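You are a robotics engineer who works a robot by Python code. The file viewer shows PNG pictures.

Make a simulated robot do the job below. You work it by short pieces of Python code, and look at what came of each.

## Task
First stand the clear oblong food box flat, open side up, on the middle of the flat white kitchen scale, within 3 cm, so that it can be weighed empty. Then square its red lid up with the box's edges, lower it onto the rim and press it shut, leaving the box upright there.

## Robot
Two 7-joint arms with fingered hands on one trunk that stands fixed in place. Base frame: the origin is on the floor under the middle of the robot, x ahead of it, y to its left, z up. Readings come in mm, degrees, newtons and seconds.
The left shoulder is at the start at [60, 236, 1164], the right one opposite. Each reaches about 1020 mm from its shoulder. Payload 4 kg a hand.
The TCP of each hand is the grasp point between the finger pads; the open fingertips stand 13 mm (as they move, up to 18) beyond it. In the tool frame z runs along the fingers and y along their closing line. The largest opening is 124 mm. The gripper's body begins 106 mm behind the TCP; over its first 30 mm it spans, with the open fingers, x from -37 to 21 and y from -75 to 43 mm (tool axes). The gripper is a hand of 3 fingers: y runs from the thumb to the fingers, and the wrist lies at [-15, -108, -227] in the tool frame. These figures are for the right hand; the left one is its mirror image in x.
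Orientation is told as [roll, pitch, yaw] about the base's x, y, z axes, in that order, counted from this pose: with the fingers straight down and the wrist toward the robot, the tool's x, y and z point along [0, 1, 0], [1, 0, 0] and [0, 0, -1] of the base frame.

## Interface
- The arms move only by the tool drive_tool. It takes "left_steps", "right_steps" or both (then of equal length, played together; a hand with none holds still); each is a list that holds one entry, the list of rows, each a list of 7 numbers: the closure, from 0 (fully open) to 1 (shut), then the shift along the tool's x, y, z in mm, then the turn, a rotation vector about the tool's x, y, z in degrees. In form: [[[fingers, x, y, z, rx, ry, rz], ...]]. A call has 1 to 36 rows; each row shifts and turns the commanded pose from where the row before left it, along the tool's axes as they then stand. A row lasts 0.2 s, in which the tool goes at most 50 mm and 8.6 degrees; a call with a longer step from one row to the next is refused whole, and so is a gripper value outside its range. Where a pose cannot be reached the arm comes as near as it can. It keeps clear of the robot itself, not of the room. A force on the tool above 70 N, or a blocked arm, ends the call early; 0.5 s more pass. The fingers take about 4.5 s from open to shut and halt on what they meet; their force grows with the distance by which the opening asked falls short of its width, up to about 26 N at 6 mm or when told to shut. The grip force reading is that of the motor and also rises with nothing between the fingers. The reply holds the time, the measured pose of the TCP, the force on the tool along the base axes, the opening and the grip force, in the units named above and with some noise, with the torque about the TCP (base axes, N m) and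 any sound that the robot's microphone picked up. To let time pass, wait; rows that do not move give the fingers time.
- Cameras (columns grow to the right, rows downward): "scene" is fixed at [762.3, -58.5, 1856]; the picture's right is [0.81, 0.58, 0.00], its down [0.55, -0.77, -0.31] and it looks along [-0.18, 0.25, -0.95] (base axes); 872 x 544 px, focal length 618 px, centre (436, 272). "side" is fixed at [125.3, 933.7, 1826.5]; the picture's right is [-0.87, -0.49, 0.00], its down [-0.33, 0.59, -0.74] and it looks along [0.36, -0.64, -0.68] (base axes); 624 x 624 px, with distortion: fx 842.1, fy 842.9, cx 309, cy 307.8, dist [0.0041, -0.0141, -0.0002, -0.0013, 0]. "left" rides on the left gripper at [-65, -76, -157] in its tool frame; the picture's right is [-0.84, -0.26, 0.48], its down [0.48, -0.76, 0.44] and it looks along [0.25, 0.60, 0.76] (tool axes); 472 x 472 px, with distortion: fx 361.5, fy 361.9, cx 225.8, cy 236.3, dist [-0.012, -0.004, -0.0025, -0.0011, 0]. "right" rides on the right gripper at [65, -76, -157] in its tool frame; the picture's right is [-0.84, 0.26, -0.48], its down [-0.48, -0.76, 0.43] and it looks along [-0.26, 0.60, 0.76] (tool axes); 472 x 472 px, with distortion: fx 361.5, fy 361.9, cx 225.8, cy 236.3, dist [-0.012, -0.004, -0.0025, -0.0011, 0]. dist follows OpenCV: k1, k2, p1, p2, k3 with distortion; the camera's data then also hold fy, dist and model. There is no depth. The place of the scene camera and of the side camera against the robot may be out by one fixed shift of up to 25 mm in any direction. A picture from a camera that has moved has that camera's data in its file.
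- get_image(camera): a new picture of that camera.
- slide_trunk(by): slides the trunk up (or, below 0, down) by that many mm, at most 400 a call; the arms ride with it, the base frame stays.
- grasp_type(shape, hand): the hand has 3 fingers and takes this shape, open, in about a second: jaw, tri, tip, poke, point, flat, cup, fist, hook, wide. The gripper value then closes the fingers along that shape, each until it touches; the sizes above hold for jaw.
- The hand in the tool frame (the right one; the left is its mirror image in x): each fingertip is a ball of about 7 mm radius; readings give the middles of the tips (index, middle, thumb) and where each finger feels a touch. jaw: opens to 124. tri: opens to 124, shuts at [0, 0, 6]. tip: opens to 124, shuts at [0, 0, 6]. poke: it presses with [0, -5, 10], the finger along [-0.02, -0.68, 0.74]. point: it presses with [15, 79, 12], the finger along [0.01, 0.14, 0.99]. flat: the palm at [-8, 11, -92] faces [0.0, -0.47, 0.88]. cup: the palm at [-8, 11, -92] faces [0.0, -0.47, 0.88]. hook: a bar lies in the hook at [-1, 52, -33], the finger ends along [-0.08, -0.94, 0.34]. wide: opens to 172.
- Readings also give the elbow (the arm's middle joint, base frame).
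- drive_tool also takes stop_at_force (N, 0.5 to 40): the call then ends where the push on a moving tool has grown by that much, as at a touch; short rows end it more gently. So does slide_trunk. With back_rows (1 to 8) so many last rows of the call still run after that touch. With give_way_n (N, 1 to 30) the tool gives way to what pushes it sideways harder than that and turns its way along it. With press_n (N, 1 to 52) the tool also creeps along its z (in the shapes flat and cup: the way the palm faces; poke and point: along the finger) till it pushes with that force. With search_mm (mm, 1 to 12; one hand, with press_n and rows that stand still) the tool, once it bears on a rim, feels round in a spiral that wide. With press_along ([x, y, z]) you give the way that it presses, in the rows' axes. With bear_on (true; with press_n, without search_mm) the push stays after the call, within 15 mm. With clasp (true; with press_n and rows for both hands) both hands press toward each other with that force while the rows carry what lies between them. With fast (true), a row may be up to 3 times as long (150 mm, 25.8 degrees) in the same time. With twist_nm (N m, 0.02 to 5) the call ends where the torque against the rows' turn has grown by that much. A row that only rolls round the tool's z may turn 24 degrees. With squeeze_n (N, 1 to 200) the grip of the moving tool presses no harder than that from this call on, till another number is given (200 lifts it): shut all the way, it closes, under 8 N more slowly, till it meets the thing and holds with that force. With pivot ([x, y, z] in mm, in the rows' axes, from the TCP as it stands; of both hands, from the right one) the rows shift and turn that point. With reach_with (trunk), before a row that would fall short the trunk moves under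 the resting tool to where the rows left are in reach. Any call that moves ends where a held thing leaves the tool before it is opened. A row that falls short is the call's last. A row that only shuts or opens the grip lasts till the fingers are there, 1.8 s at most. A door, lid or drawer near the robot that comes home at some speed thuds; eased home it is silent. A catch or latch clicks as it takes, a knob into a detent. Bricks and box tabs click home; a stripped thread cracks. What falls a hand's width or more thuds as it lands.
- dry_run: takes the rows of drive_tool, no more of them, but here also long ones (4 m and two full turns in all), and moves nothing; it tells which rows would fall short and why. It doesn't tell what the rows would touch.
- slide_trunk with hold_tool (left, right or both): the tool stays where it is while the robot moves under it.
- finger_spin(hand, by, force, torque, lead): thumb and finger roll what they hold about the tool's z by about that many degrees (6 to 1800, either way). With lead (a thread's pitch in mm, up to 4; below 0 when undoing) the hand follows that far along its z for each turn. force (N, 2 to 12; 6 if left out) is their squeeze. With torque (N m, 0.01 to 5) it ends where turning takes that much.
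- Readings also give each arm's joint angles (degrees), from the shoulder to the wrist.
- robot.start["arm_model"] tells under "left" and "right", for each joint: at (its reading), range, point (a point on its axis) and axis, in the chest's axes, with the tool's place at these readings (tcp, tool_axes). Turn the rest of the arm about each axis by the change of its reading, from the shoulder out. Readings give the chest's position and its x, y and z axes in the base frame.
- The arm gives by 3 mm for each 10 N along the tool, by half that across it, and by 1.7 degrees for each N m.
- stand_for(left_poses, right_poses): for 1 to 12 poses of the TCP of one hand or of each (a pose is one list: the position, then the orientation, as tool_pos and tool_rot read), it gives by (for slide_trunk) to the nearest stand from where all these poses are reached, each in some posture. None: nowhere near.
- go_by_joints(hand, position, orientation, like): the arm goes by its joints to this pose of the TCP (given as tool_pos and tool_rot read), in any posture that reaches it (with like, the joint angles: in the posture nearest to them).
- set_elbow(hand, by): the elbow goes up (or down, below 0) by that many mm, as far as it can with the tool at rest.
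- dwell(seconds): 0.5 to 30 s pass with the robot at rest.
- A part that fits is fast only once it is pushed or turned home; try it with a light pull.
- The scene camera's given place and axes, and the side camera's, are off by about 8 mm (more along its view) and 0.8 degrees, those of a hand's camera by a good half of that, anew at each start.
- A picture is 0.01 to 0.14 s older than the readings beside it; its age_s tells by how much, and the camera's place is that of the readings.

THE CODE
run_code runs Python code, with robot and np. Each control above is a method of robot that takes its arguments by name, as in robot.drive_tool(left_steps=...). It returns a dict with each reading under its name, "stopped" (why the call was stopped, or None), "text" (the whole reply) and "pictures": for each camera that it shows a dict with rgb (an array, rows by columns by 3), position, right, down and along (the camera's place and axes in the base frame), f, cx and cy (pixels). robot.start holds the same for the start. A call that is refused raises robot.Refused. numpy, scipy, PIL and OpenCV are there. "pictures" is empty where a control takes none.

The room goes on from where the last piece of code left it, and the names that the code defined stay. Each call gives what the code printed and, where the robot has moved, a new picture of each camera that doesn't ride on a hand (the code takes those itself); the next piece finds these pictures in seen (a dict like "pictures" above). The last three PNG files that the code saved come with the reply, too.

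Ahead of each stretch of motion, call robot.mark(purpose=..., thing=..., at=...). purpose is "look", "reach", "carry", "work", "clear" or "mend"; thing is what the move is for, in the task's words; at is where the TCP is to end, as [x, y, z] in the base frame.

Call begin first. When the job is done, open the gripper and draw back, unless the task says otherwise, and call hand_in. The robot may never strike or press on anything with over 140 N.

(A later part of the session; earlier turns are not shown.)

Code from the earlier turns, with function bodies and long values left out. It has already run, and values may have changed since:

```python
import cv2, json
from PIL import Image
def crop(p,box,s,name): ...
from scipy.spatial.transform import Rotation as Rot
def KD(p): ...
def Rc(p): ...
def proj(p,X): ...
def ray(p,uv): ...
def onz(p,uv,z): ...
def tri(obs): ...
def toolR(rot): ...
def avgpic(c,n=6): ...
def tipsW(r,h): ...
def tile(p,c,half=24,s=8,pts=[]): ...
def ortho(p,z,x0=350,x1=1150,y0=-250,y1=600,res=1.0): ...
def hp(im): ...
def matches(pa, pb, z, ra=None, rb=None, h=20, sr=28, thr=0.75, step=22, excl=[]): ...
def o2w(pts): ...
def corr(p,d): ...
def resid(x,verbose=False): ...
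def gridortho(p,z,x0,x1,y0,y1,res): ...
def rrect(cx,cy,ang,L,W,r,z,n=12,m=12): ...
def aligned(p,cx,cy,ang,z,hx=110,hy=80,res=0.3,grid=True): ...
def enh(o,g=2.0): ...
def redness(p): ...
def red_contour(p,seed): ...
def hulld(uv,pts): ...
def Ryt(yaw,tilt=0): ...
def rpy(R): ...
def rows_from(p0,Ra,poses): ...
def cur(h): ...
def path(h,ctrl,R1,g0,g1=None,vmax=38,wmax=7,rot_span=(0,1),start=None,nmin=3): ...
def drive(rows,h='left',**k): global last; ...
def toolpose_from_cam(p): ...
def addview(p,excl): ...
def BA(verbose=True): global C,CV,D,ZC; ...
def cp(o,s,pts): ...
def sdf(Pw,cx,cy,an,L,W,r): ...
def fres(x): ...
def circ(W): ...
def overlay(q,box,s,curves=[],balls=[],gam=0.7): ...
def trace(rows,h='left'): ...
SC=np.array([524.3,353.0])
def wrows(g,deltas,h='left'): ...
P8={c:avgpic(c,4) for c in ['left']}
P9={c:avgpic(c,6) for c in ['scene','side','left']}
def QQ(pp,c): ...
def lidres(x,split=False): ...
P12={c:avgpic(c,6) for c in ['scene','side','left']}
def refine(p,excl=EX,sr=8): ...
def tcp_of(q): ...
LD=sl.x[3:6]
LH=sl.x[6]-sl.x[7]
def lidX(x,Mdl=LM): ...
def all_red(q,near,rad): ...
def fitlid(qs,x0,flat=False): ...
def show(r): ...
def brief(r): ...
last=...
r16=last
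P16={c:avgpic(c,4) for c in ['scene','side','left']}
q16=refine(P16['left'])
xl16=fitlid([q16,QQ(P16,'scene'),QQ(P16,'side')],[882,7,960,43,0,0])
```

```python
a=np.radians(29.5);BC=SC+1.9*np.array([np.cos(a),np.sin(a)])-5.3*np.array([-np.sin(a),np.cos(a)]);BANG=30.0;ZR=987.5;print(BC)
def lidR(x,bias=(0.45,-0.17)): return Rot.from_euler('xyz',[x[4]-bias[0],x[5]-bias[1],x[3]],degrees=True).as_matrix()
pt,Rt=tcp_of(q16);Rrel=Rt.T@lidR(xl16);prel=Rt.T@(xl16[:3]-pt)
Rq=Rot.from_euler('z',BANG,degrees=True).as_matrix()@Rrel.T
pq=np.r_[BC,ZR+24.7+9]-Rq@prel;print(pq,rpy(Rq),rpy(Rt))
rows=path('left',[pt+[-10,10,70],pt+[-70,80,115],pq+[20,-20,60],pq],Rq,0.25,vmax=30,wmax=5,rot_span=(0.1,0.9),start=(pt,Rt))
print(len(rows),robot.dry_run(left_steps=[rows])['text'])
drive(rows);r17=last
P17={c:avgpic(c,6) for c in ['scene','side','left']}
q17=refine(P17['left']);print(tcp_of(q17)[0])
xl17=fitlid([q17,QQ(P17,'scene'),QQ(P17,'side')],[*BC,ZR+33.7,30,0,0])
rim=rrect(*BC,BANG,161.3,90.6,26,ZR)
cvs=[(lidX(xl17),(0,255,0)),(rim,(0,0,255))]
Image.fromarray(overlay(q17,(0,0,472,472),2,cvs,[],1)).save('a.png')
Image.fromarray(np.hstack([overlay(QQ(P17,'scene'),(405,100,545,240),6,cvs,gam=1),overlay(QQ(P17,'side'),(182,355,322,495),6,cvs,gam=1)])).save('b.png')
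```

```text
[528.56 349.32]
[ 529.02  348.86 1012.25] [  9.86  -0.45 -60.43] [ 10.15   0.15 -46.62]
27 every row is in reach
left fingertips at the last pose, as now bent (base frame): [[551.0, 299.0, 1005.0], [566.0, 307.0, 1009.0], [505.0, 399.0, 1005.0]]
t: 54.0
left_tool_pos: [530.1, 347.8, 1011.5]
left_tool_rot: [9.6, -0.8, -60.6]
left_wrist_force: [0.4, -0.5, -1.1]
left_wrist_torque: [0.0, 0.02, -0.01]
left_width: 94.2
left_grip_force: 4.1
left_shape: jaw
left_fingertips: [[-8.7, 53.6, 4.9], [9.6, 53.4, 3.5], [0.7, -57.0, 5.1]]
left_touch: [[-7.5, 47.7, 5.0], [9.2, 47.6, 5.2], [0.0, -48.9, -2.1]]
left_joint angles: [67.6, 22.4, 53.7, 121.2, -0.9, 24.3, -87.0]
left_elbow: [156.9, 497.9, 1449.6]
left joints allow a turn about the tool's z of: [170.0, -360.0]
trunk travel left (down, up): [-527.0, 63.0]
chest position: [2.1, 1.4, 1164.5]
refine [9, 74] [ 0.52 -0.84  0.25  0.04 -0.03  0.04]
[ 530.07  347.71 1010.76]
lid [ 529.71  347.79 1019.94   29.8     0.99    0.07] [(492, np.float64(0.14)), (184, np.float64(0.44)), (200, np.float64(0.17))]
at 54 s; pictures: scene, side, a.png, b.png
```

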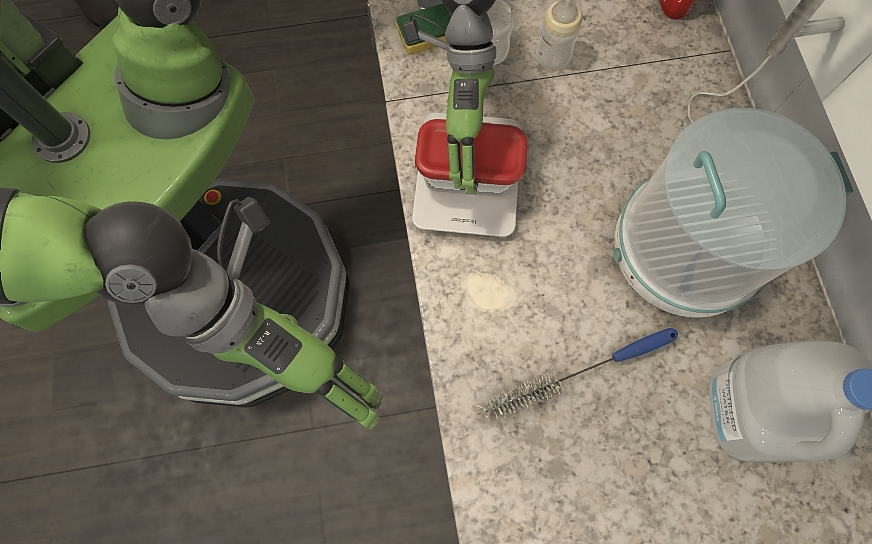

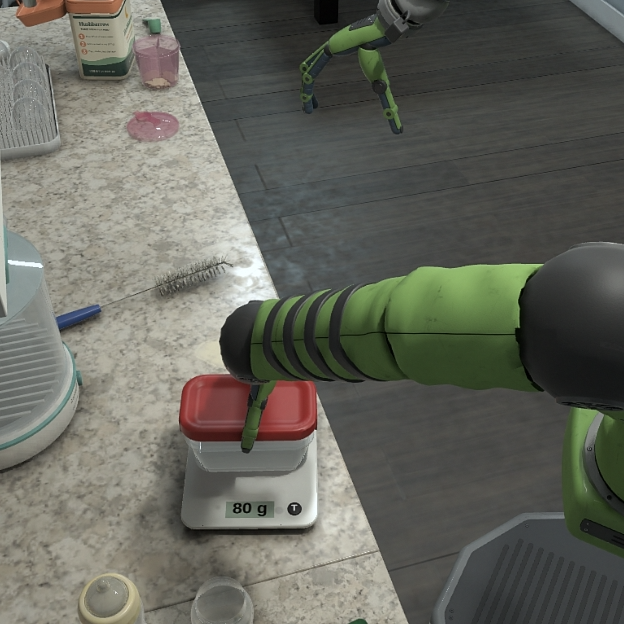

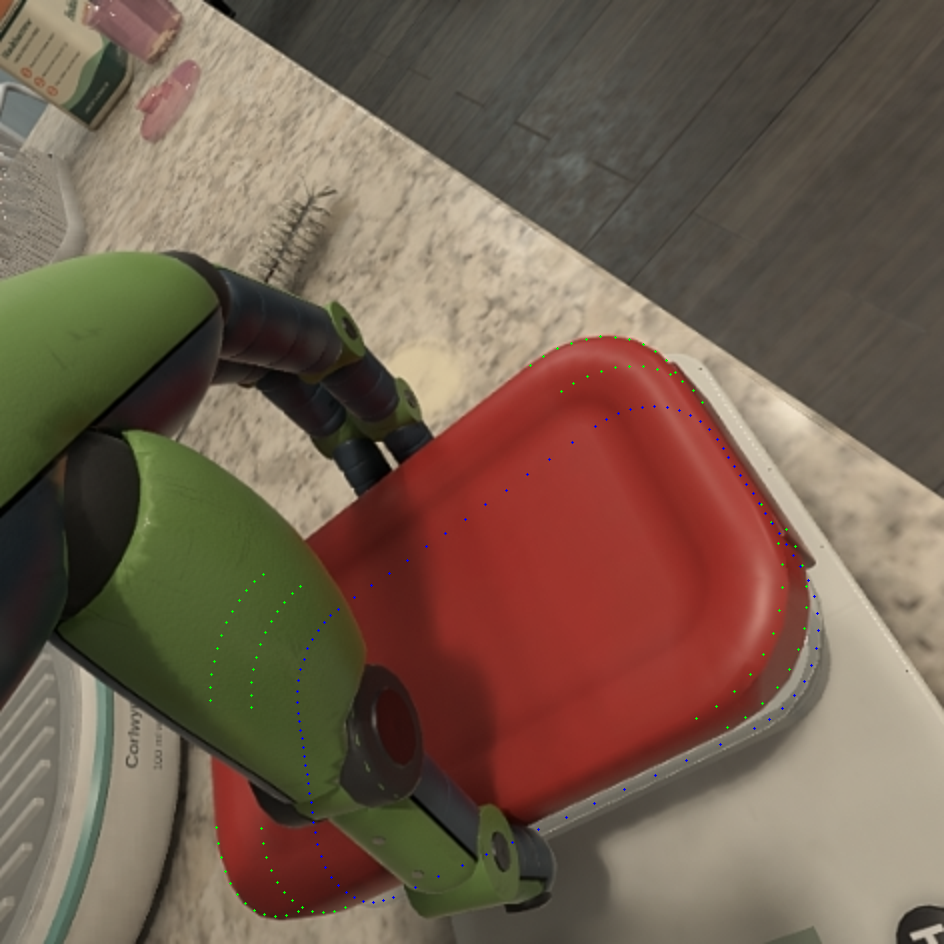

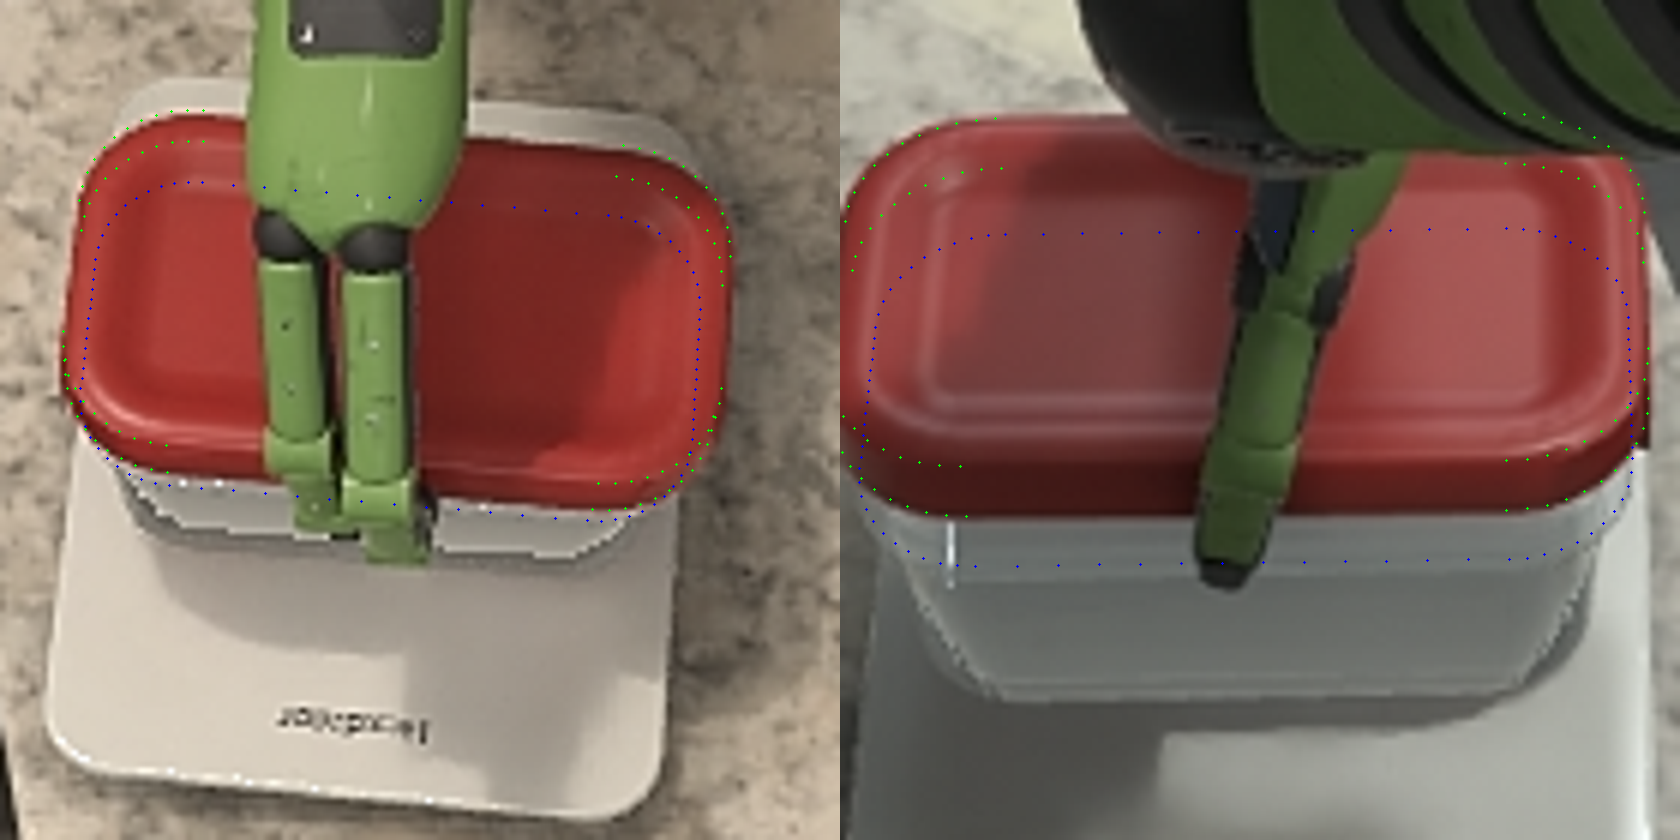

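```python
q8=refine(P8['left'])
def loc(o):
    g=o.astype(np.float32);return np.clip((g-cv2.GaussianBlur(g,(0,0),12))*5+128,0,255).astype(np.uint8)
ims=[]
for q in [QQ(P9,'scene'),QQ(P12,'side'),q8,q17]:
    o=loc(aligned(q,*BC,BANG,ZR-1,hx=95,hy=60,res=0.22,grid=False)).copy()
    for X in rrect(0,0,0,161.3,90.6,26,0,n=5,m=6): cv2.circle(o,(int(round((X[0]+95)/.22)),int(round((60-X[1])/.22))),1,(255,0,0),-1)
    ims.append(o)
Image.fromarray(np.vstack([np.hstack(ims[:2]),np.hstack(ims[2:])])).save('a.png')
ims=[]
for q in [QQ(P17,'scene'),QQ(P17,'side')]:
  for z in (xl17[2],xl17[2]-LH):
    o=aligned(q,*xl17[:2],xl17[3],z,hx=95,hy=60,res=0.22,grid=False).copy()
    for X in rrect(0,0,0,*LD,0,n=5,m=6): cv2.circle(o,(int(round((X[0]+95)/.22)),int(round((60-X[1])/.22))),1,(0,255,0),-1)
    ims.append(o)
Image.fromarray(np.vstack([np.hstack(ims[:2]),np.hstack(ims[2:])])).save('b.png')
```

```text
refine [12, 43] [ 0.31 -0.35 -0.03 -0.1   0.01  0.02]
at 54 s; pictures: a.png, b.png
```

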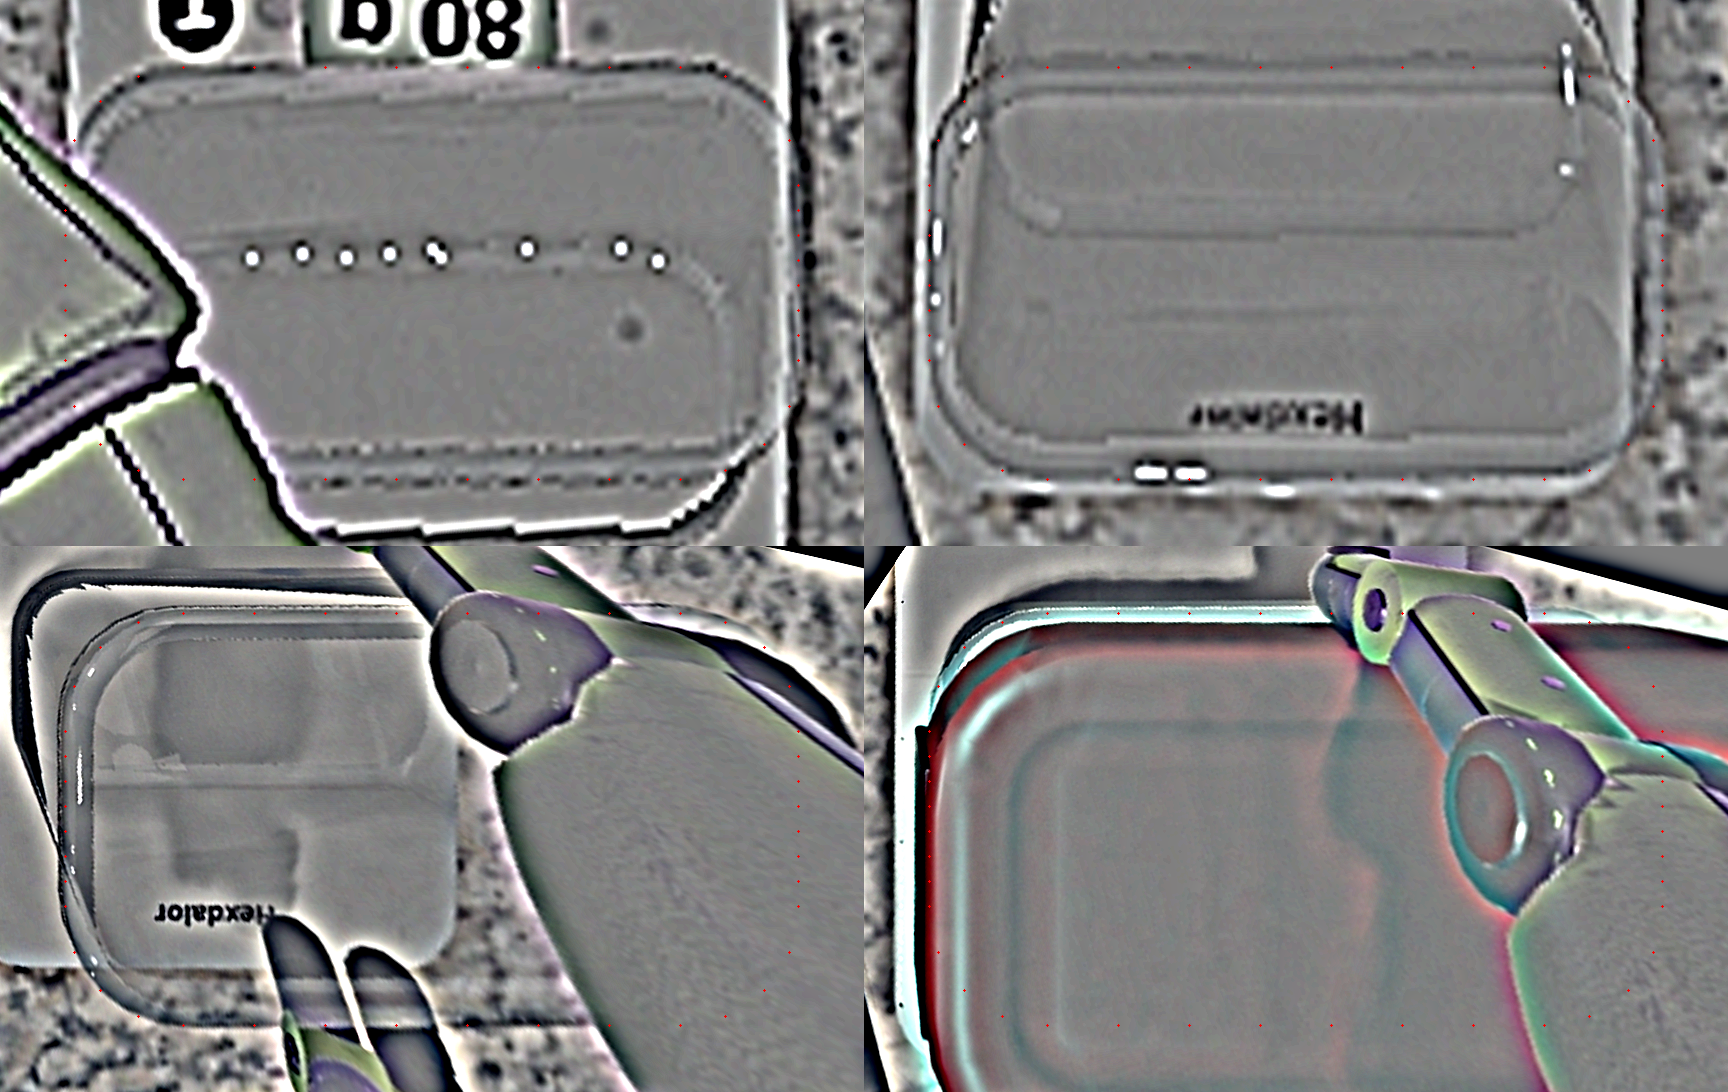

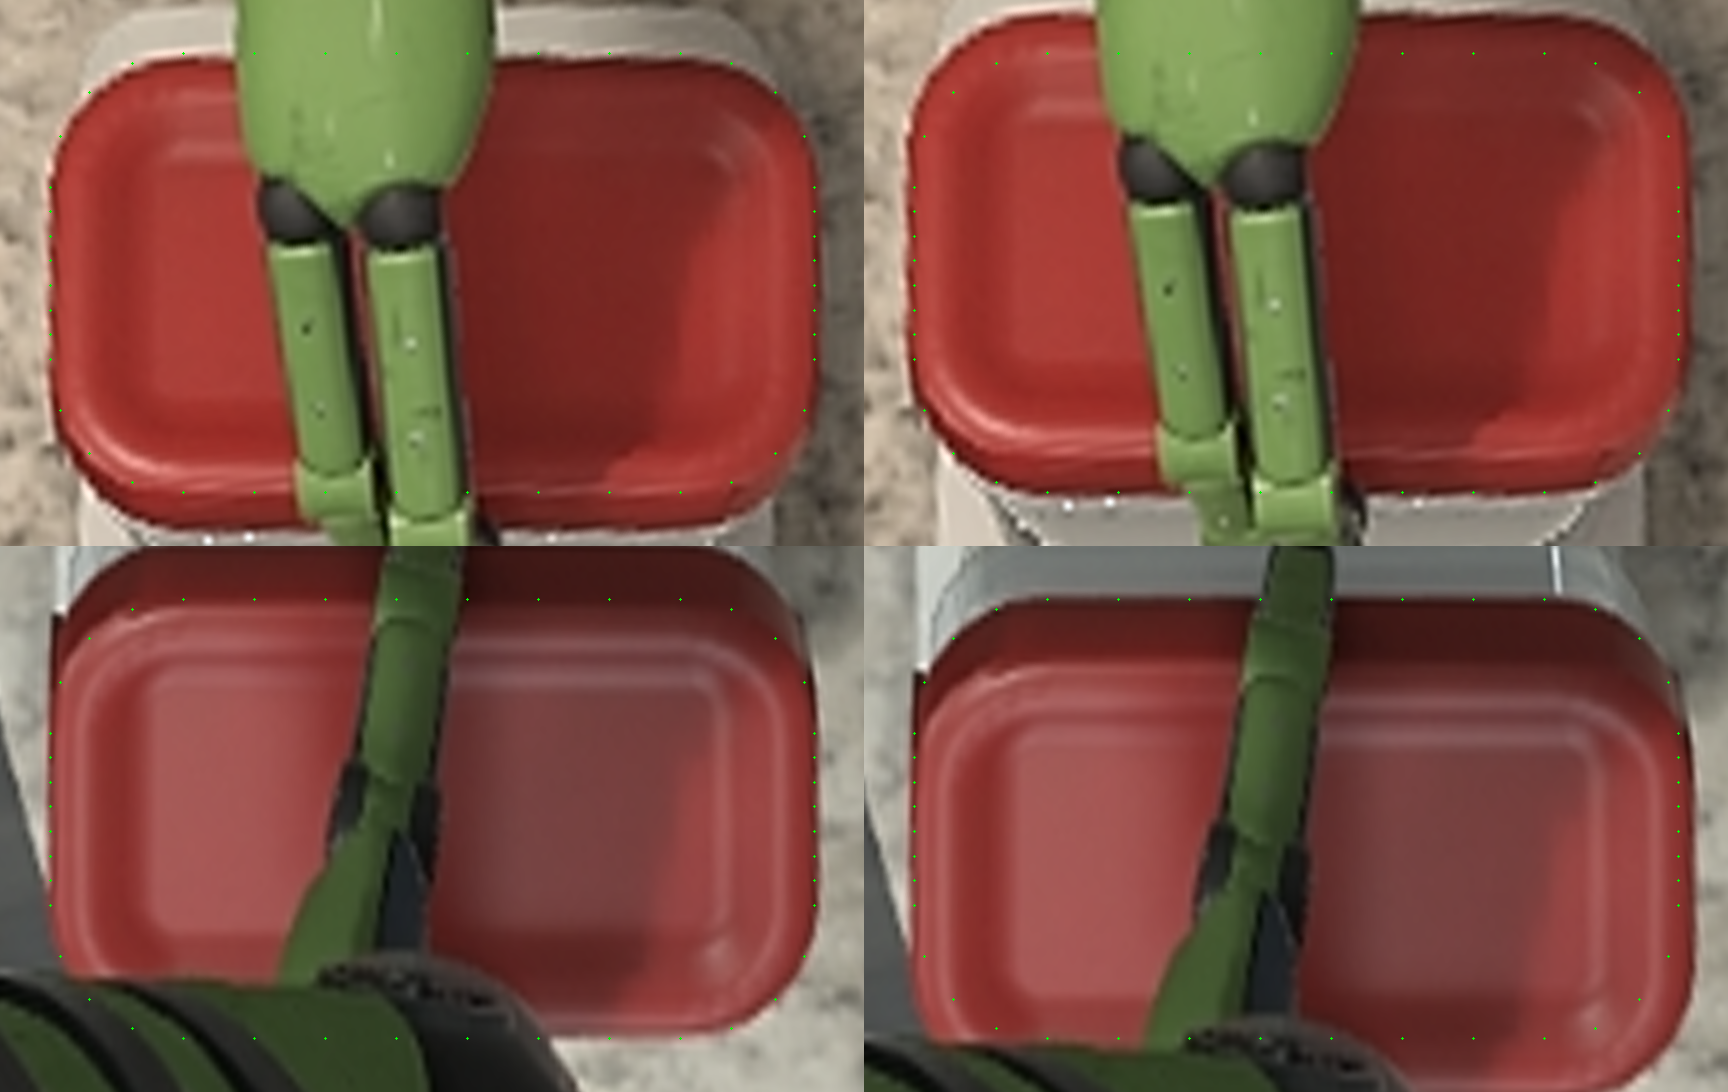

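```python
U=np.array([np.cos(np.radians(BANG)),np.sin(np.radians(BANG)),0]);Vv=np.array([-U[1],U[0],0]);Z=np.array([0,0,1.])
pt,Rt=tcp_of(q17)
dR=Rot.from_euler('z',BANG,degrees=True).as_matrix()@lidR(xl17).T
rows=path('left',[pt-0.4*U+2.1*Vv-5*Z],dR@Rt,0.25,start=(pt,Rt),nmin=2)
drive(rows);r18=last
def look(x0,n=4):
    PP={c:avgpic(c,n) for c in ['scene','side','left']};q=refine(PP['left'])
    x=fitlid([q,QQ(PP,'scene'),QQ(PP,'side')],x0);d=x[:3]-np.r_[BC,ZR]
    print('tcp',tcp_of(q)[0],'lid rel. to box u,v,z',d@U,d@Vv,d[2])
    cvs=[(lidX(x),(0,255,0)),(rim,(0,0,255))]
    Image.fromarray(overlay(q,(0,0,472,472),2,cvs,[],1)).save('a.png')
    Image.fromarray(np.hstack([overlay(QQ(PP,'scene'),(390,85,555,250),5,gam=1),overlay(QQ(PP,'side'),(168,368,333,533),5,gam=1)])).save('b.png')
    return PP,q,x,d
P18,q18,xl18,d=look([*BC,1015,30,0,0])
if abs(d@U)<1 and abs(d@Vv)<1.2:
    drive(wrows(0.25,[(0,0,-2)]*14),stop_at_force=3.5);r19=last
    P19,q19,xl19,d=look([*BC,last['left_tool_pos'][2]+9,30,0,0])
```

```text
t: 54.9
left_tool_pos: [527.4, 350.4, 1006.6]
left_tool_rot: [10.1, -1.2, -60.6]
left_wrist_force: [1.0, 0.0, -0.9]
left_wrist_torque: [-0.02, -0.01, -0.01]
left_width: 94.2
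left_grip_force: 3.7
left_shape: jaw
left_fingertips: [[-8.7, 53.6, 4.9], [9.6, 53.4, 3.5], [0.7, -57.0, 5.1]]
left_touch: [[-7.9, 47.9, 5.1], [9.4, 47.9, 4.6], [0.3, -49.0, -1.4]]
left_joint angles: [69.1, 23.0, 54.5, 121.8, -0.7, 23.4, -88.3]
left_elbow: [153.2, 502.7, 1446.2]
left joints allow a turn about the tool's z of: [170.0, -360.0]
trunk travel left (down, up): [-527.0, 63.0]
chest position: [2.1, 1.5, 1164.5]
refine [9, 74] [-0.71  0.06  0.13 -0.05 -0.1   0.01]
lid [ 528.32  349.93 1014.62   29.97    0.29   -0.41] [(489, np.float64(0.15)), (184, np.float64(0.64)), (194, np.float64(0.23))]
tcp [ 528.74  349.68 1005.47] lid rel. to box u,v,z 0.09873500705730634 0.6484109126270284 27.1243454475931
t: 57.9
left_tool_pos: [530.5, 350.3, 986.3]
left_tool_rot: [10.1, -1.2, -60.6]
left_wrist_force: [-0.1, -0.4, 1.9]
left_wrist_torque: [0.0, -0.02, 0.0]
left_width: 93.9
left_grip_force: 3.9
left_shape: jaw
left_fingertips: [[-7.6, 52.9, 4.7], [9.6, 53.4, 3.5], [0.7, -57.0, 5.1]]
left_touch: [[-8.6, 47.7, 5.6], [9.2, 47.9, 4.1], [0.3, -49.0, -0.8]]
left_joint angles: [67.1, 25.4, 51.8, 122.0, -2.6, 21.2, -88.1]
left_elbow: [162.4, 507.9, 1436.0]
left joints allow a turn about the tool's z of: [170.0, -360.0]
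trunk travel left (down, up): [-527.0, 63.0]
chest position: [2.0, 1.4, 1164.5]
stopped in row 13 (left hand): the force on the tool changed by as much as was asked; the commanded pose now lies on the row's line, as far along as the tool got
refine [12, 84] [ 1.28  0.54  0.61 -0.04 -0.07 -0.04]
lid [529.53 350.14 995.56  29.92   1.22   0.25] [(493, np.float64(0.12)), (181, np.float64(0.44)), (191, np.float64(0.17))]
tcp [530.1  350.01 985.37] lid rel. to box u,v,z 1.2424688223834153 0.2276179226505026 8.05619636533254
at 58 s; pictures: scene, side, a.png, b.png
```

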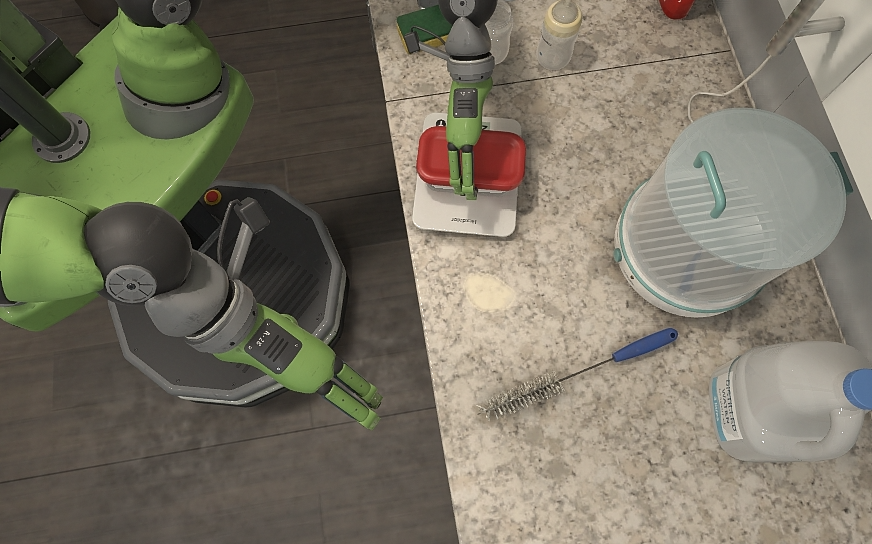

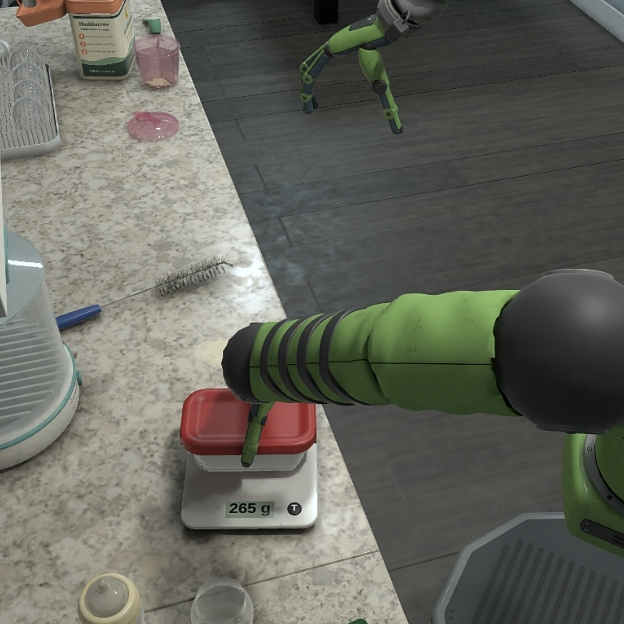

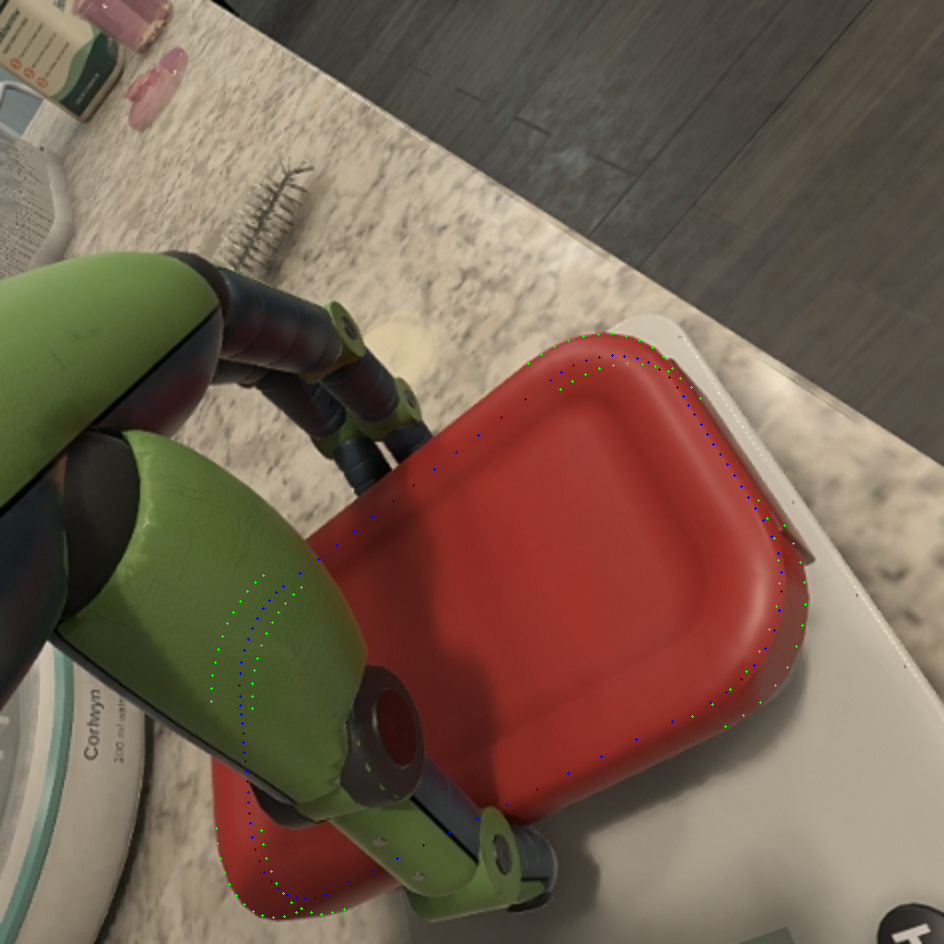

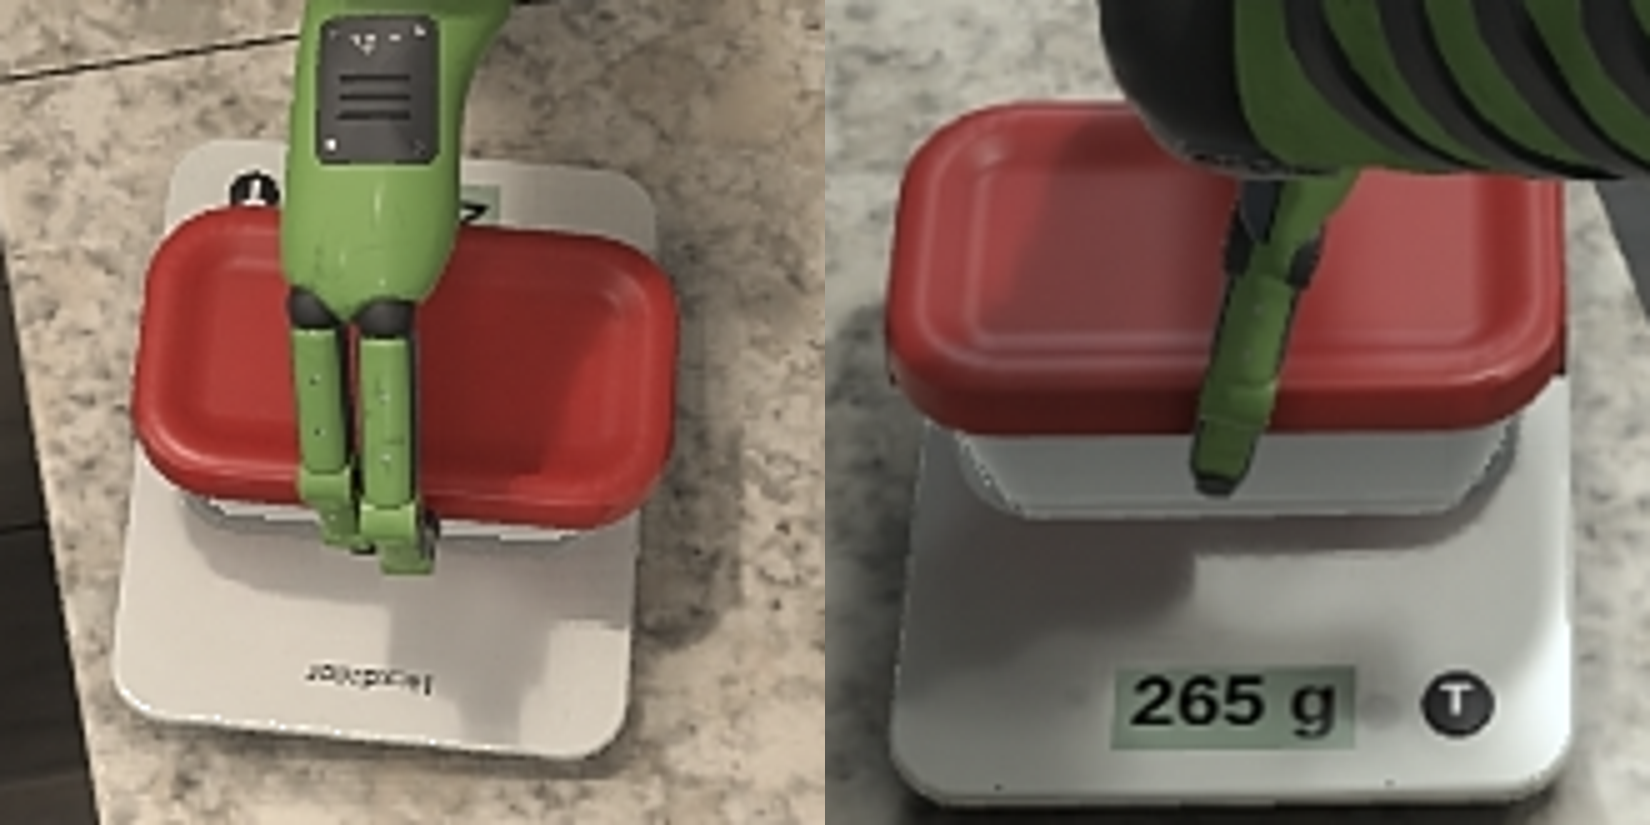

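```python
pt,Rt=tcp_of(q19);LC=np.r_[xl19[:2],0]
Rpress=Ryt(-60,0);pp=LC-2*Vv+1018*Z
robot.mark(purpose='reach',thing='red lid',at=(LC-2*Vv+1008*Z).round(1).tolist())
rows=path('left',[pt+25*Z,pt+38*Z,pp+4*Z,pp],Rpress,0.12,vmax=6,rot_span=(0.4,1),start=(pt,Rt))
zs=[p[2] for p,R in trace(rows)];print(np.array(zs))
for i,r in enumerate(rows): r[0]=1 if (i>0 and max(zs[:i])>1012) else 0.12
print([r[0] for r in rows])
drive([[0.12,0,0,0,0,0,0]]+rows+[[1,0,0,0,0,0,0]]);r20=last
P20,q20,xl20,d=look(xl19)
```

```text
[ 987.35  990.21  994.41  999.52 1005.08 1010.63 1015.74 1019.93 1019.98 1018.93]
[0.12, 0.12, 0.12, 0.12, 0.12, 0.12, 0.12, 1, 1, 1]
t: 61.7
left_tool_pos: [530.4, 349.3, 1018.0]
left_tool_rot: [0.0, 0.2, -60.1]
left_wrist_force: [0.3, -0.5, 0.2]
left_wrist_torque: [0.0, 0.02, -0.01]
left_width: 72.1
left_grip_force: 0.1
left_shape: jaw
left_fingertips: [[-8.1, 39.7, 5.1], [9.0, 42.1, 5.0], [0.6, -45.6, 5.3]]
left_joint angles: [62.2, 24.3, 49.1, 114.0, -1.6, 36.1, -80.1]
left_elbow: [172.4, 500.6, 1441.5]
left joints allow a turn about the tool's z of: [150.0, -40.0]
trunk travel left (down, up): [-527.0, 63.0]
chest position: [2.2, 1.4, 1164.5]
heard: snap
refine [19, 108] [ 0.56  0.15  0.81  0.01  0.02 -0.06]
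lid [529.74 348.91 995.06  30.23   1.23  -0.19] [(525, np.float64(0.12)), (203, np.float64(0.54)), (240, np.float64(0.15))]
tcp [ 529.62  349.09 1017.52] lid rel. to box u,v,z 0.8143724119687061 -0.9439778259832123 7.555504211333073
at 63 s; pictures: scene, side, a.png, b.png
```

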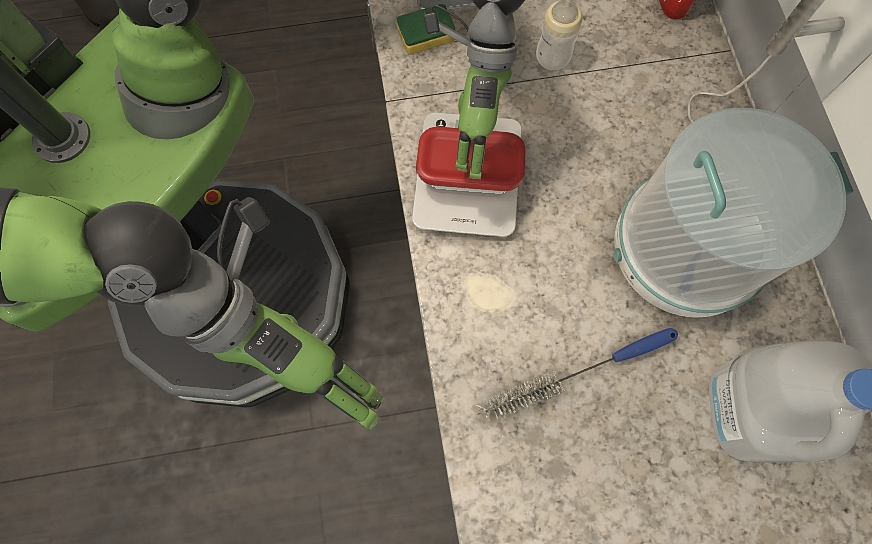

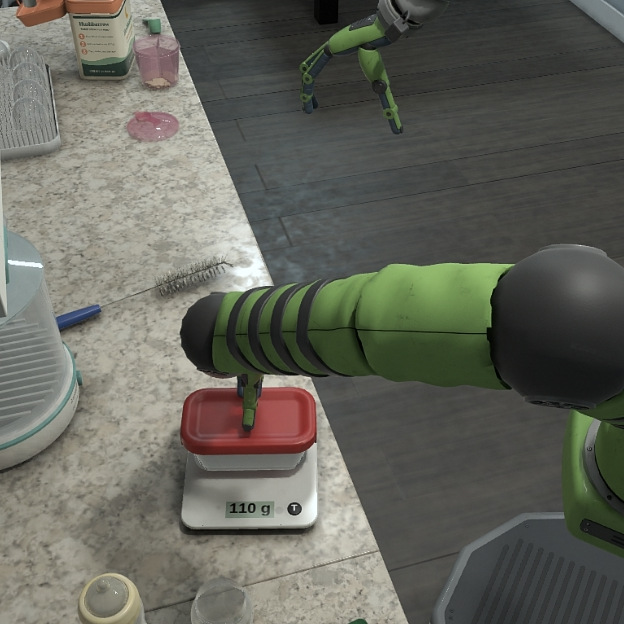

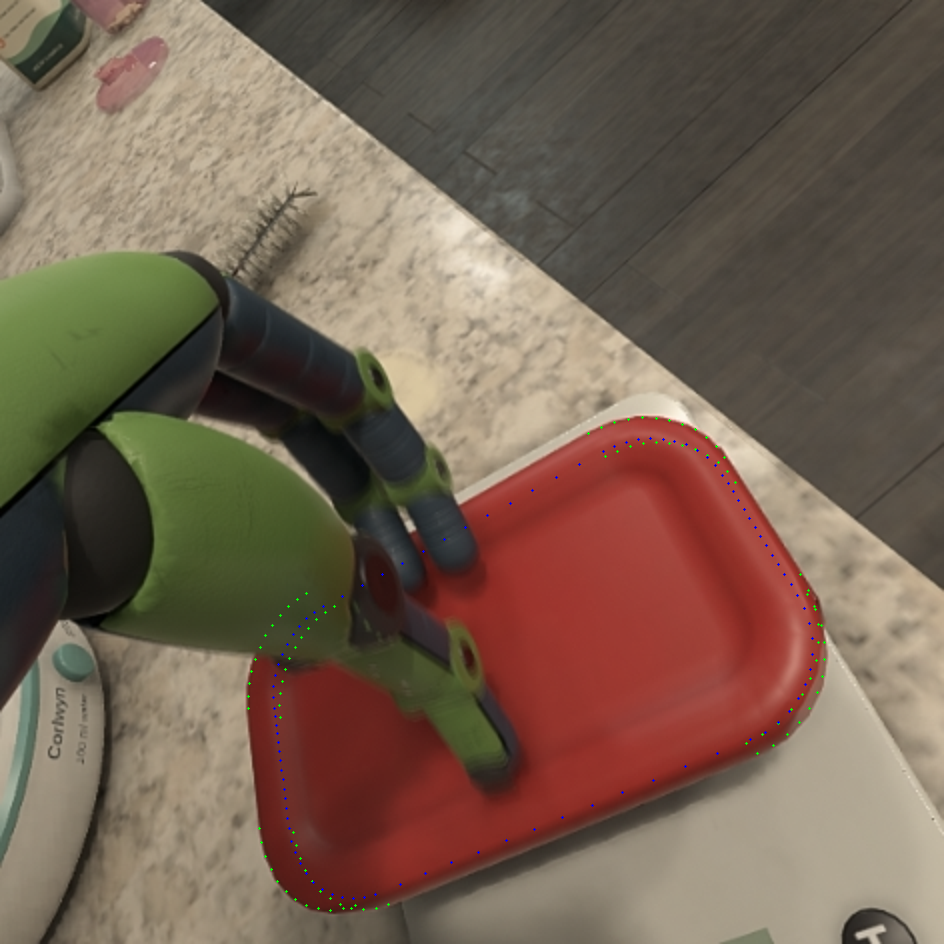

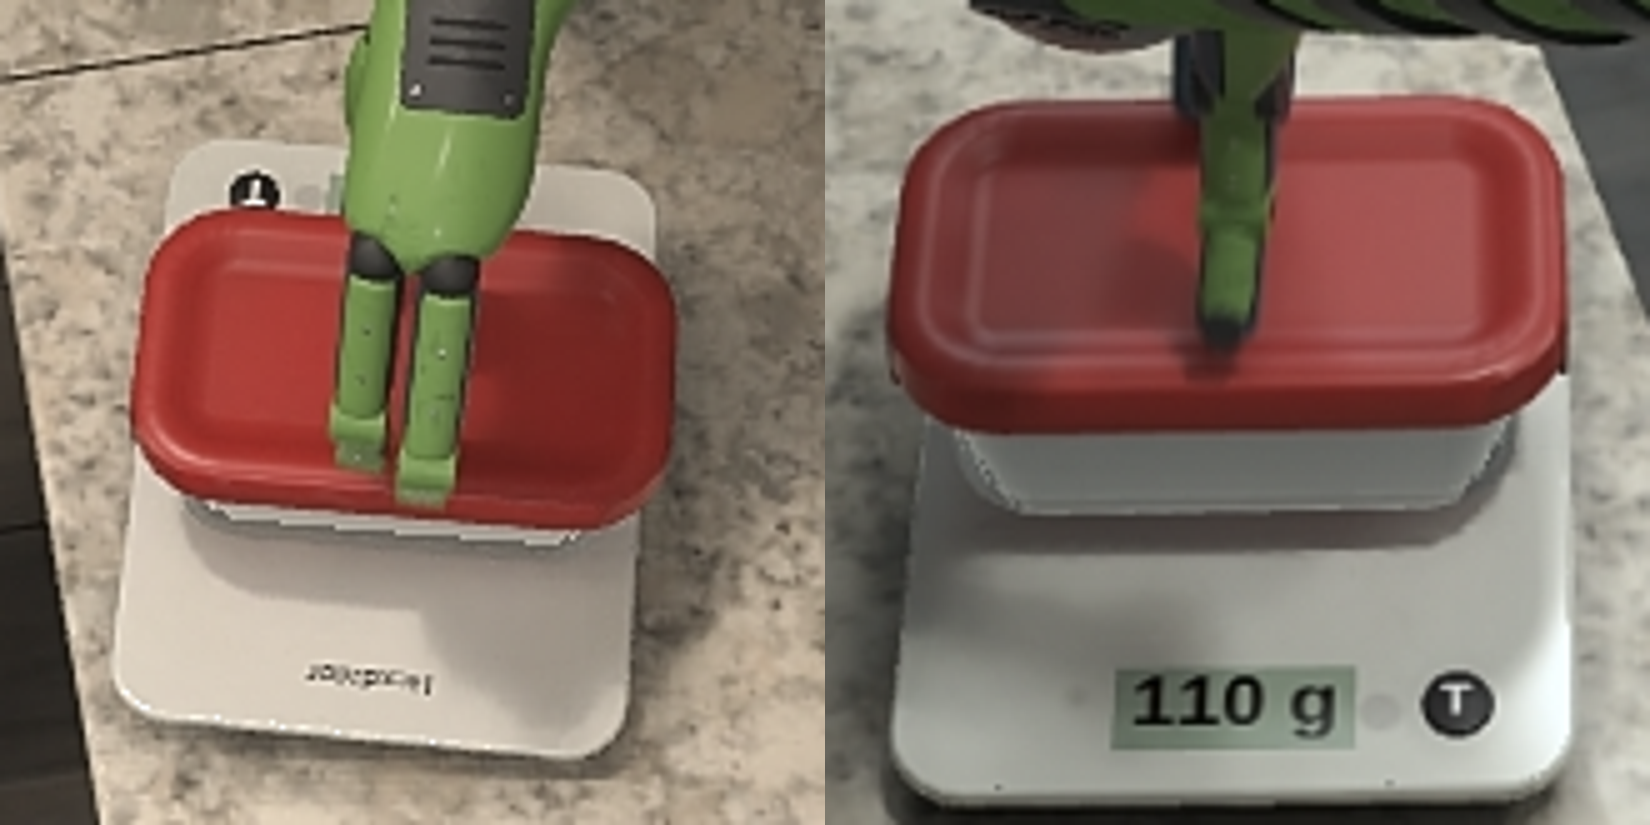

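```python
robot.mark(purpose='work',thing='red lid',at=[529.7,348.9,1006])
drive([[1,0,0,0,0,0,0]]+wrows(1,[(0.2,-0.4,-2)]*3+[(0,0,-2)]*7),squeeze_n=200,stop_at_force=5);r21=last
P21,q21,xl21,d=look(xl20)
```

```text
t: 65.6
left_tool_pos: [531.8, 347.1, 1006.8]
left_tool_rot: [0.0, 0.2, -60.1]
left_wrist_force: [0.1, -0.2, 1.6]
left_wrist_torque: [0.03, -0.05, -0.01]
left_width: 0.0
left_grip_force: 25.3
left_shape: jaw
left_fingertips: [[-7.3, 2.8, 5.3], [9.0, 4.9, 4.8], [2.6, -2.7, 7.2]]
left_joint angles: [61.5, 25.6, 48.1, 114.3, -2.5, 34.7, -79.9]
left_elbow: [182.0, 506.1, 1434.8]
left joints allow a turn about the tool's z of: [160.0, -40.0]
trunk travel left (down, up): [-527.0, 63.0]
chest position: [2.1, 1.4, 1164.5]
stopped in row 10 (left hand): the force on the tool changed by as much as was asked; the commanded pose now lies on the row's line, as far along as the tool got
refine [19, 109] [ 0.79  1.08  0.72  0.03  0.06 -0.06]
lid [534.51 343.25 995.01  29.65   1.42  -0.13] [(529, np.float64(0.15)), (120, np.float64(1.13)), (237, np.float64(0.14))]
tcp [ 530.6   347.12 1005.97] lid rel. to box u,v,z 2.11243593300016 -8.228884424800686 7.506972193550155
at 66 s; pictures: scene, side, a.png, b.png
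```

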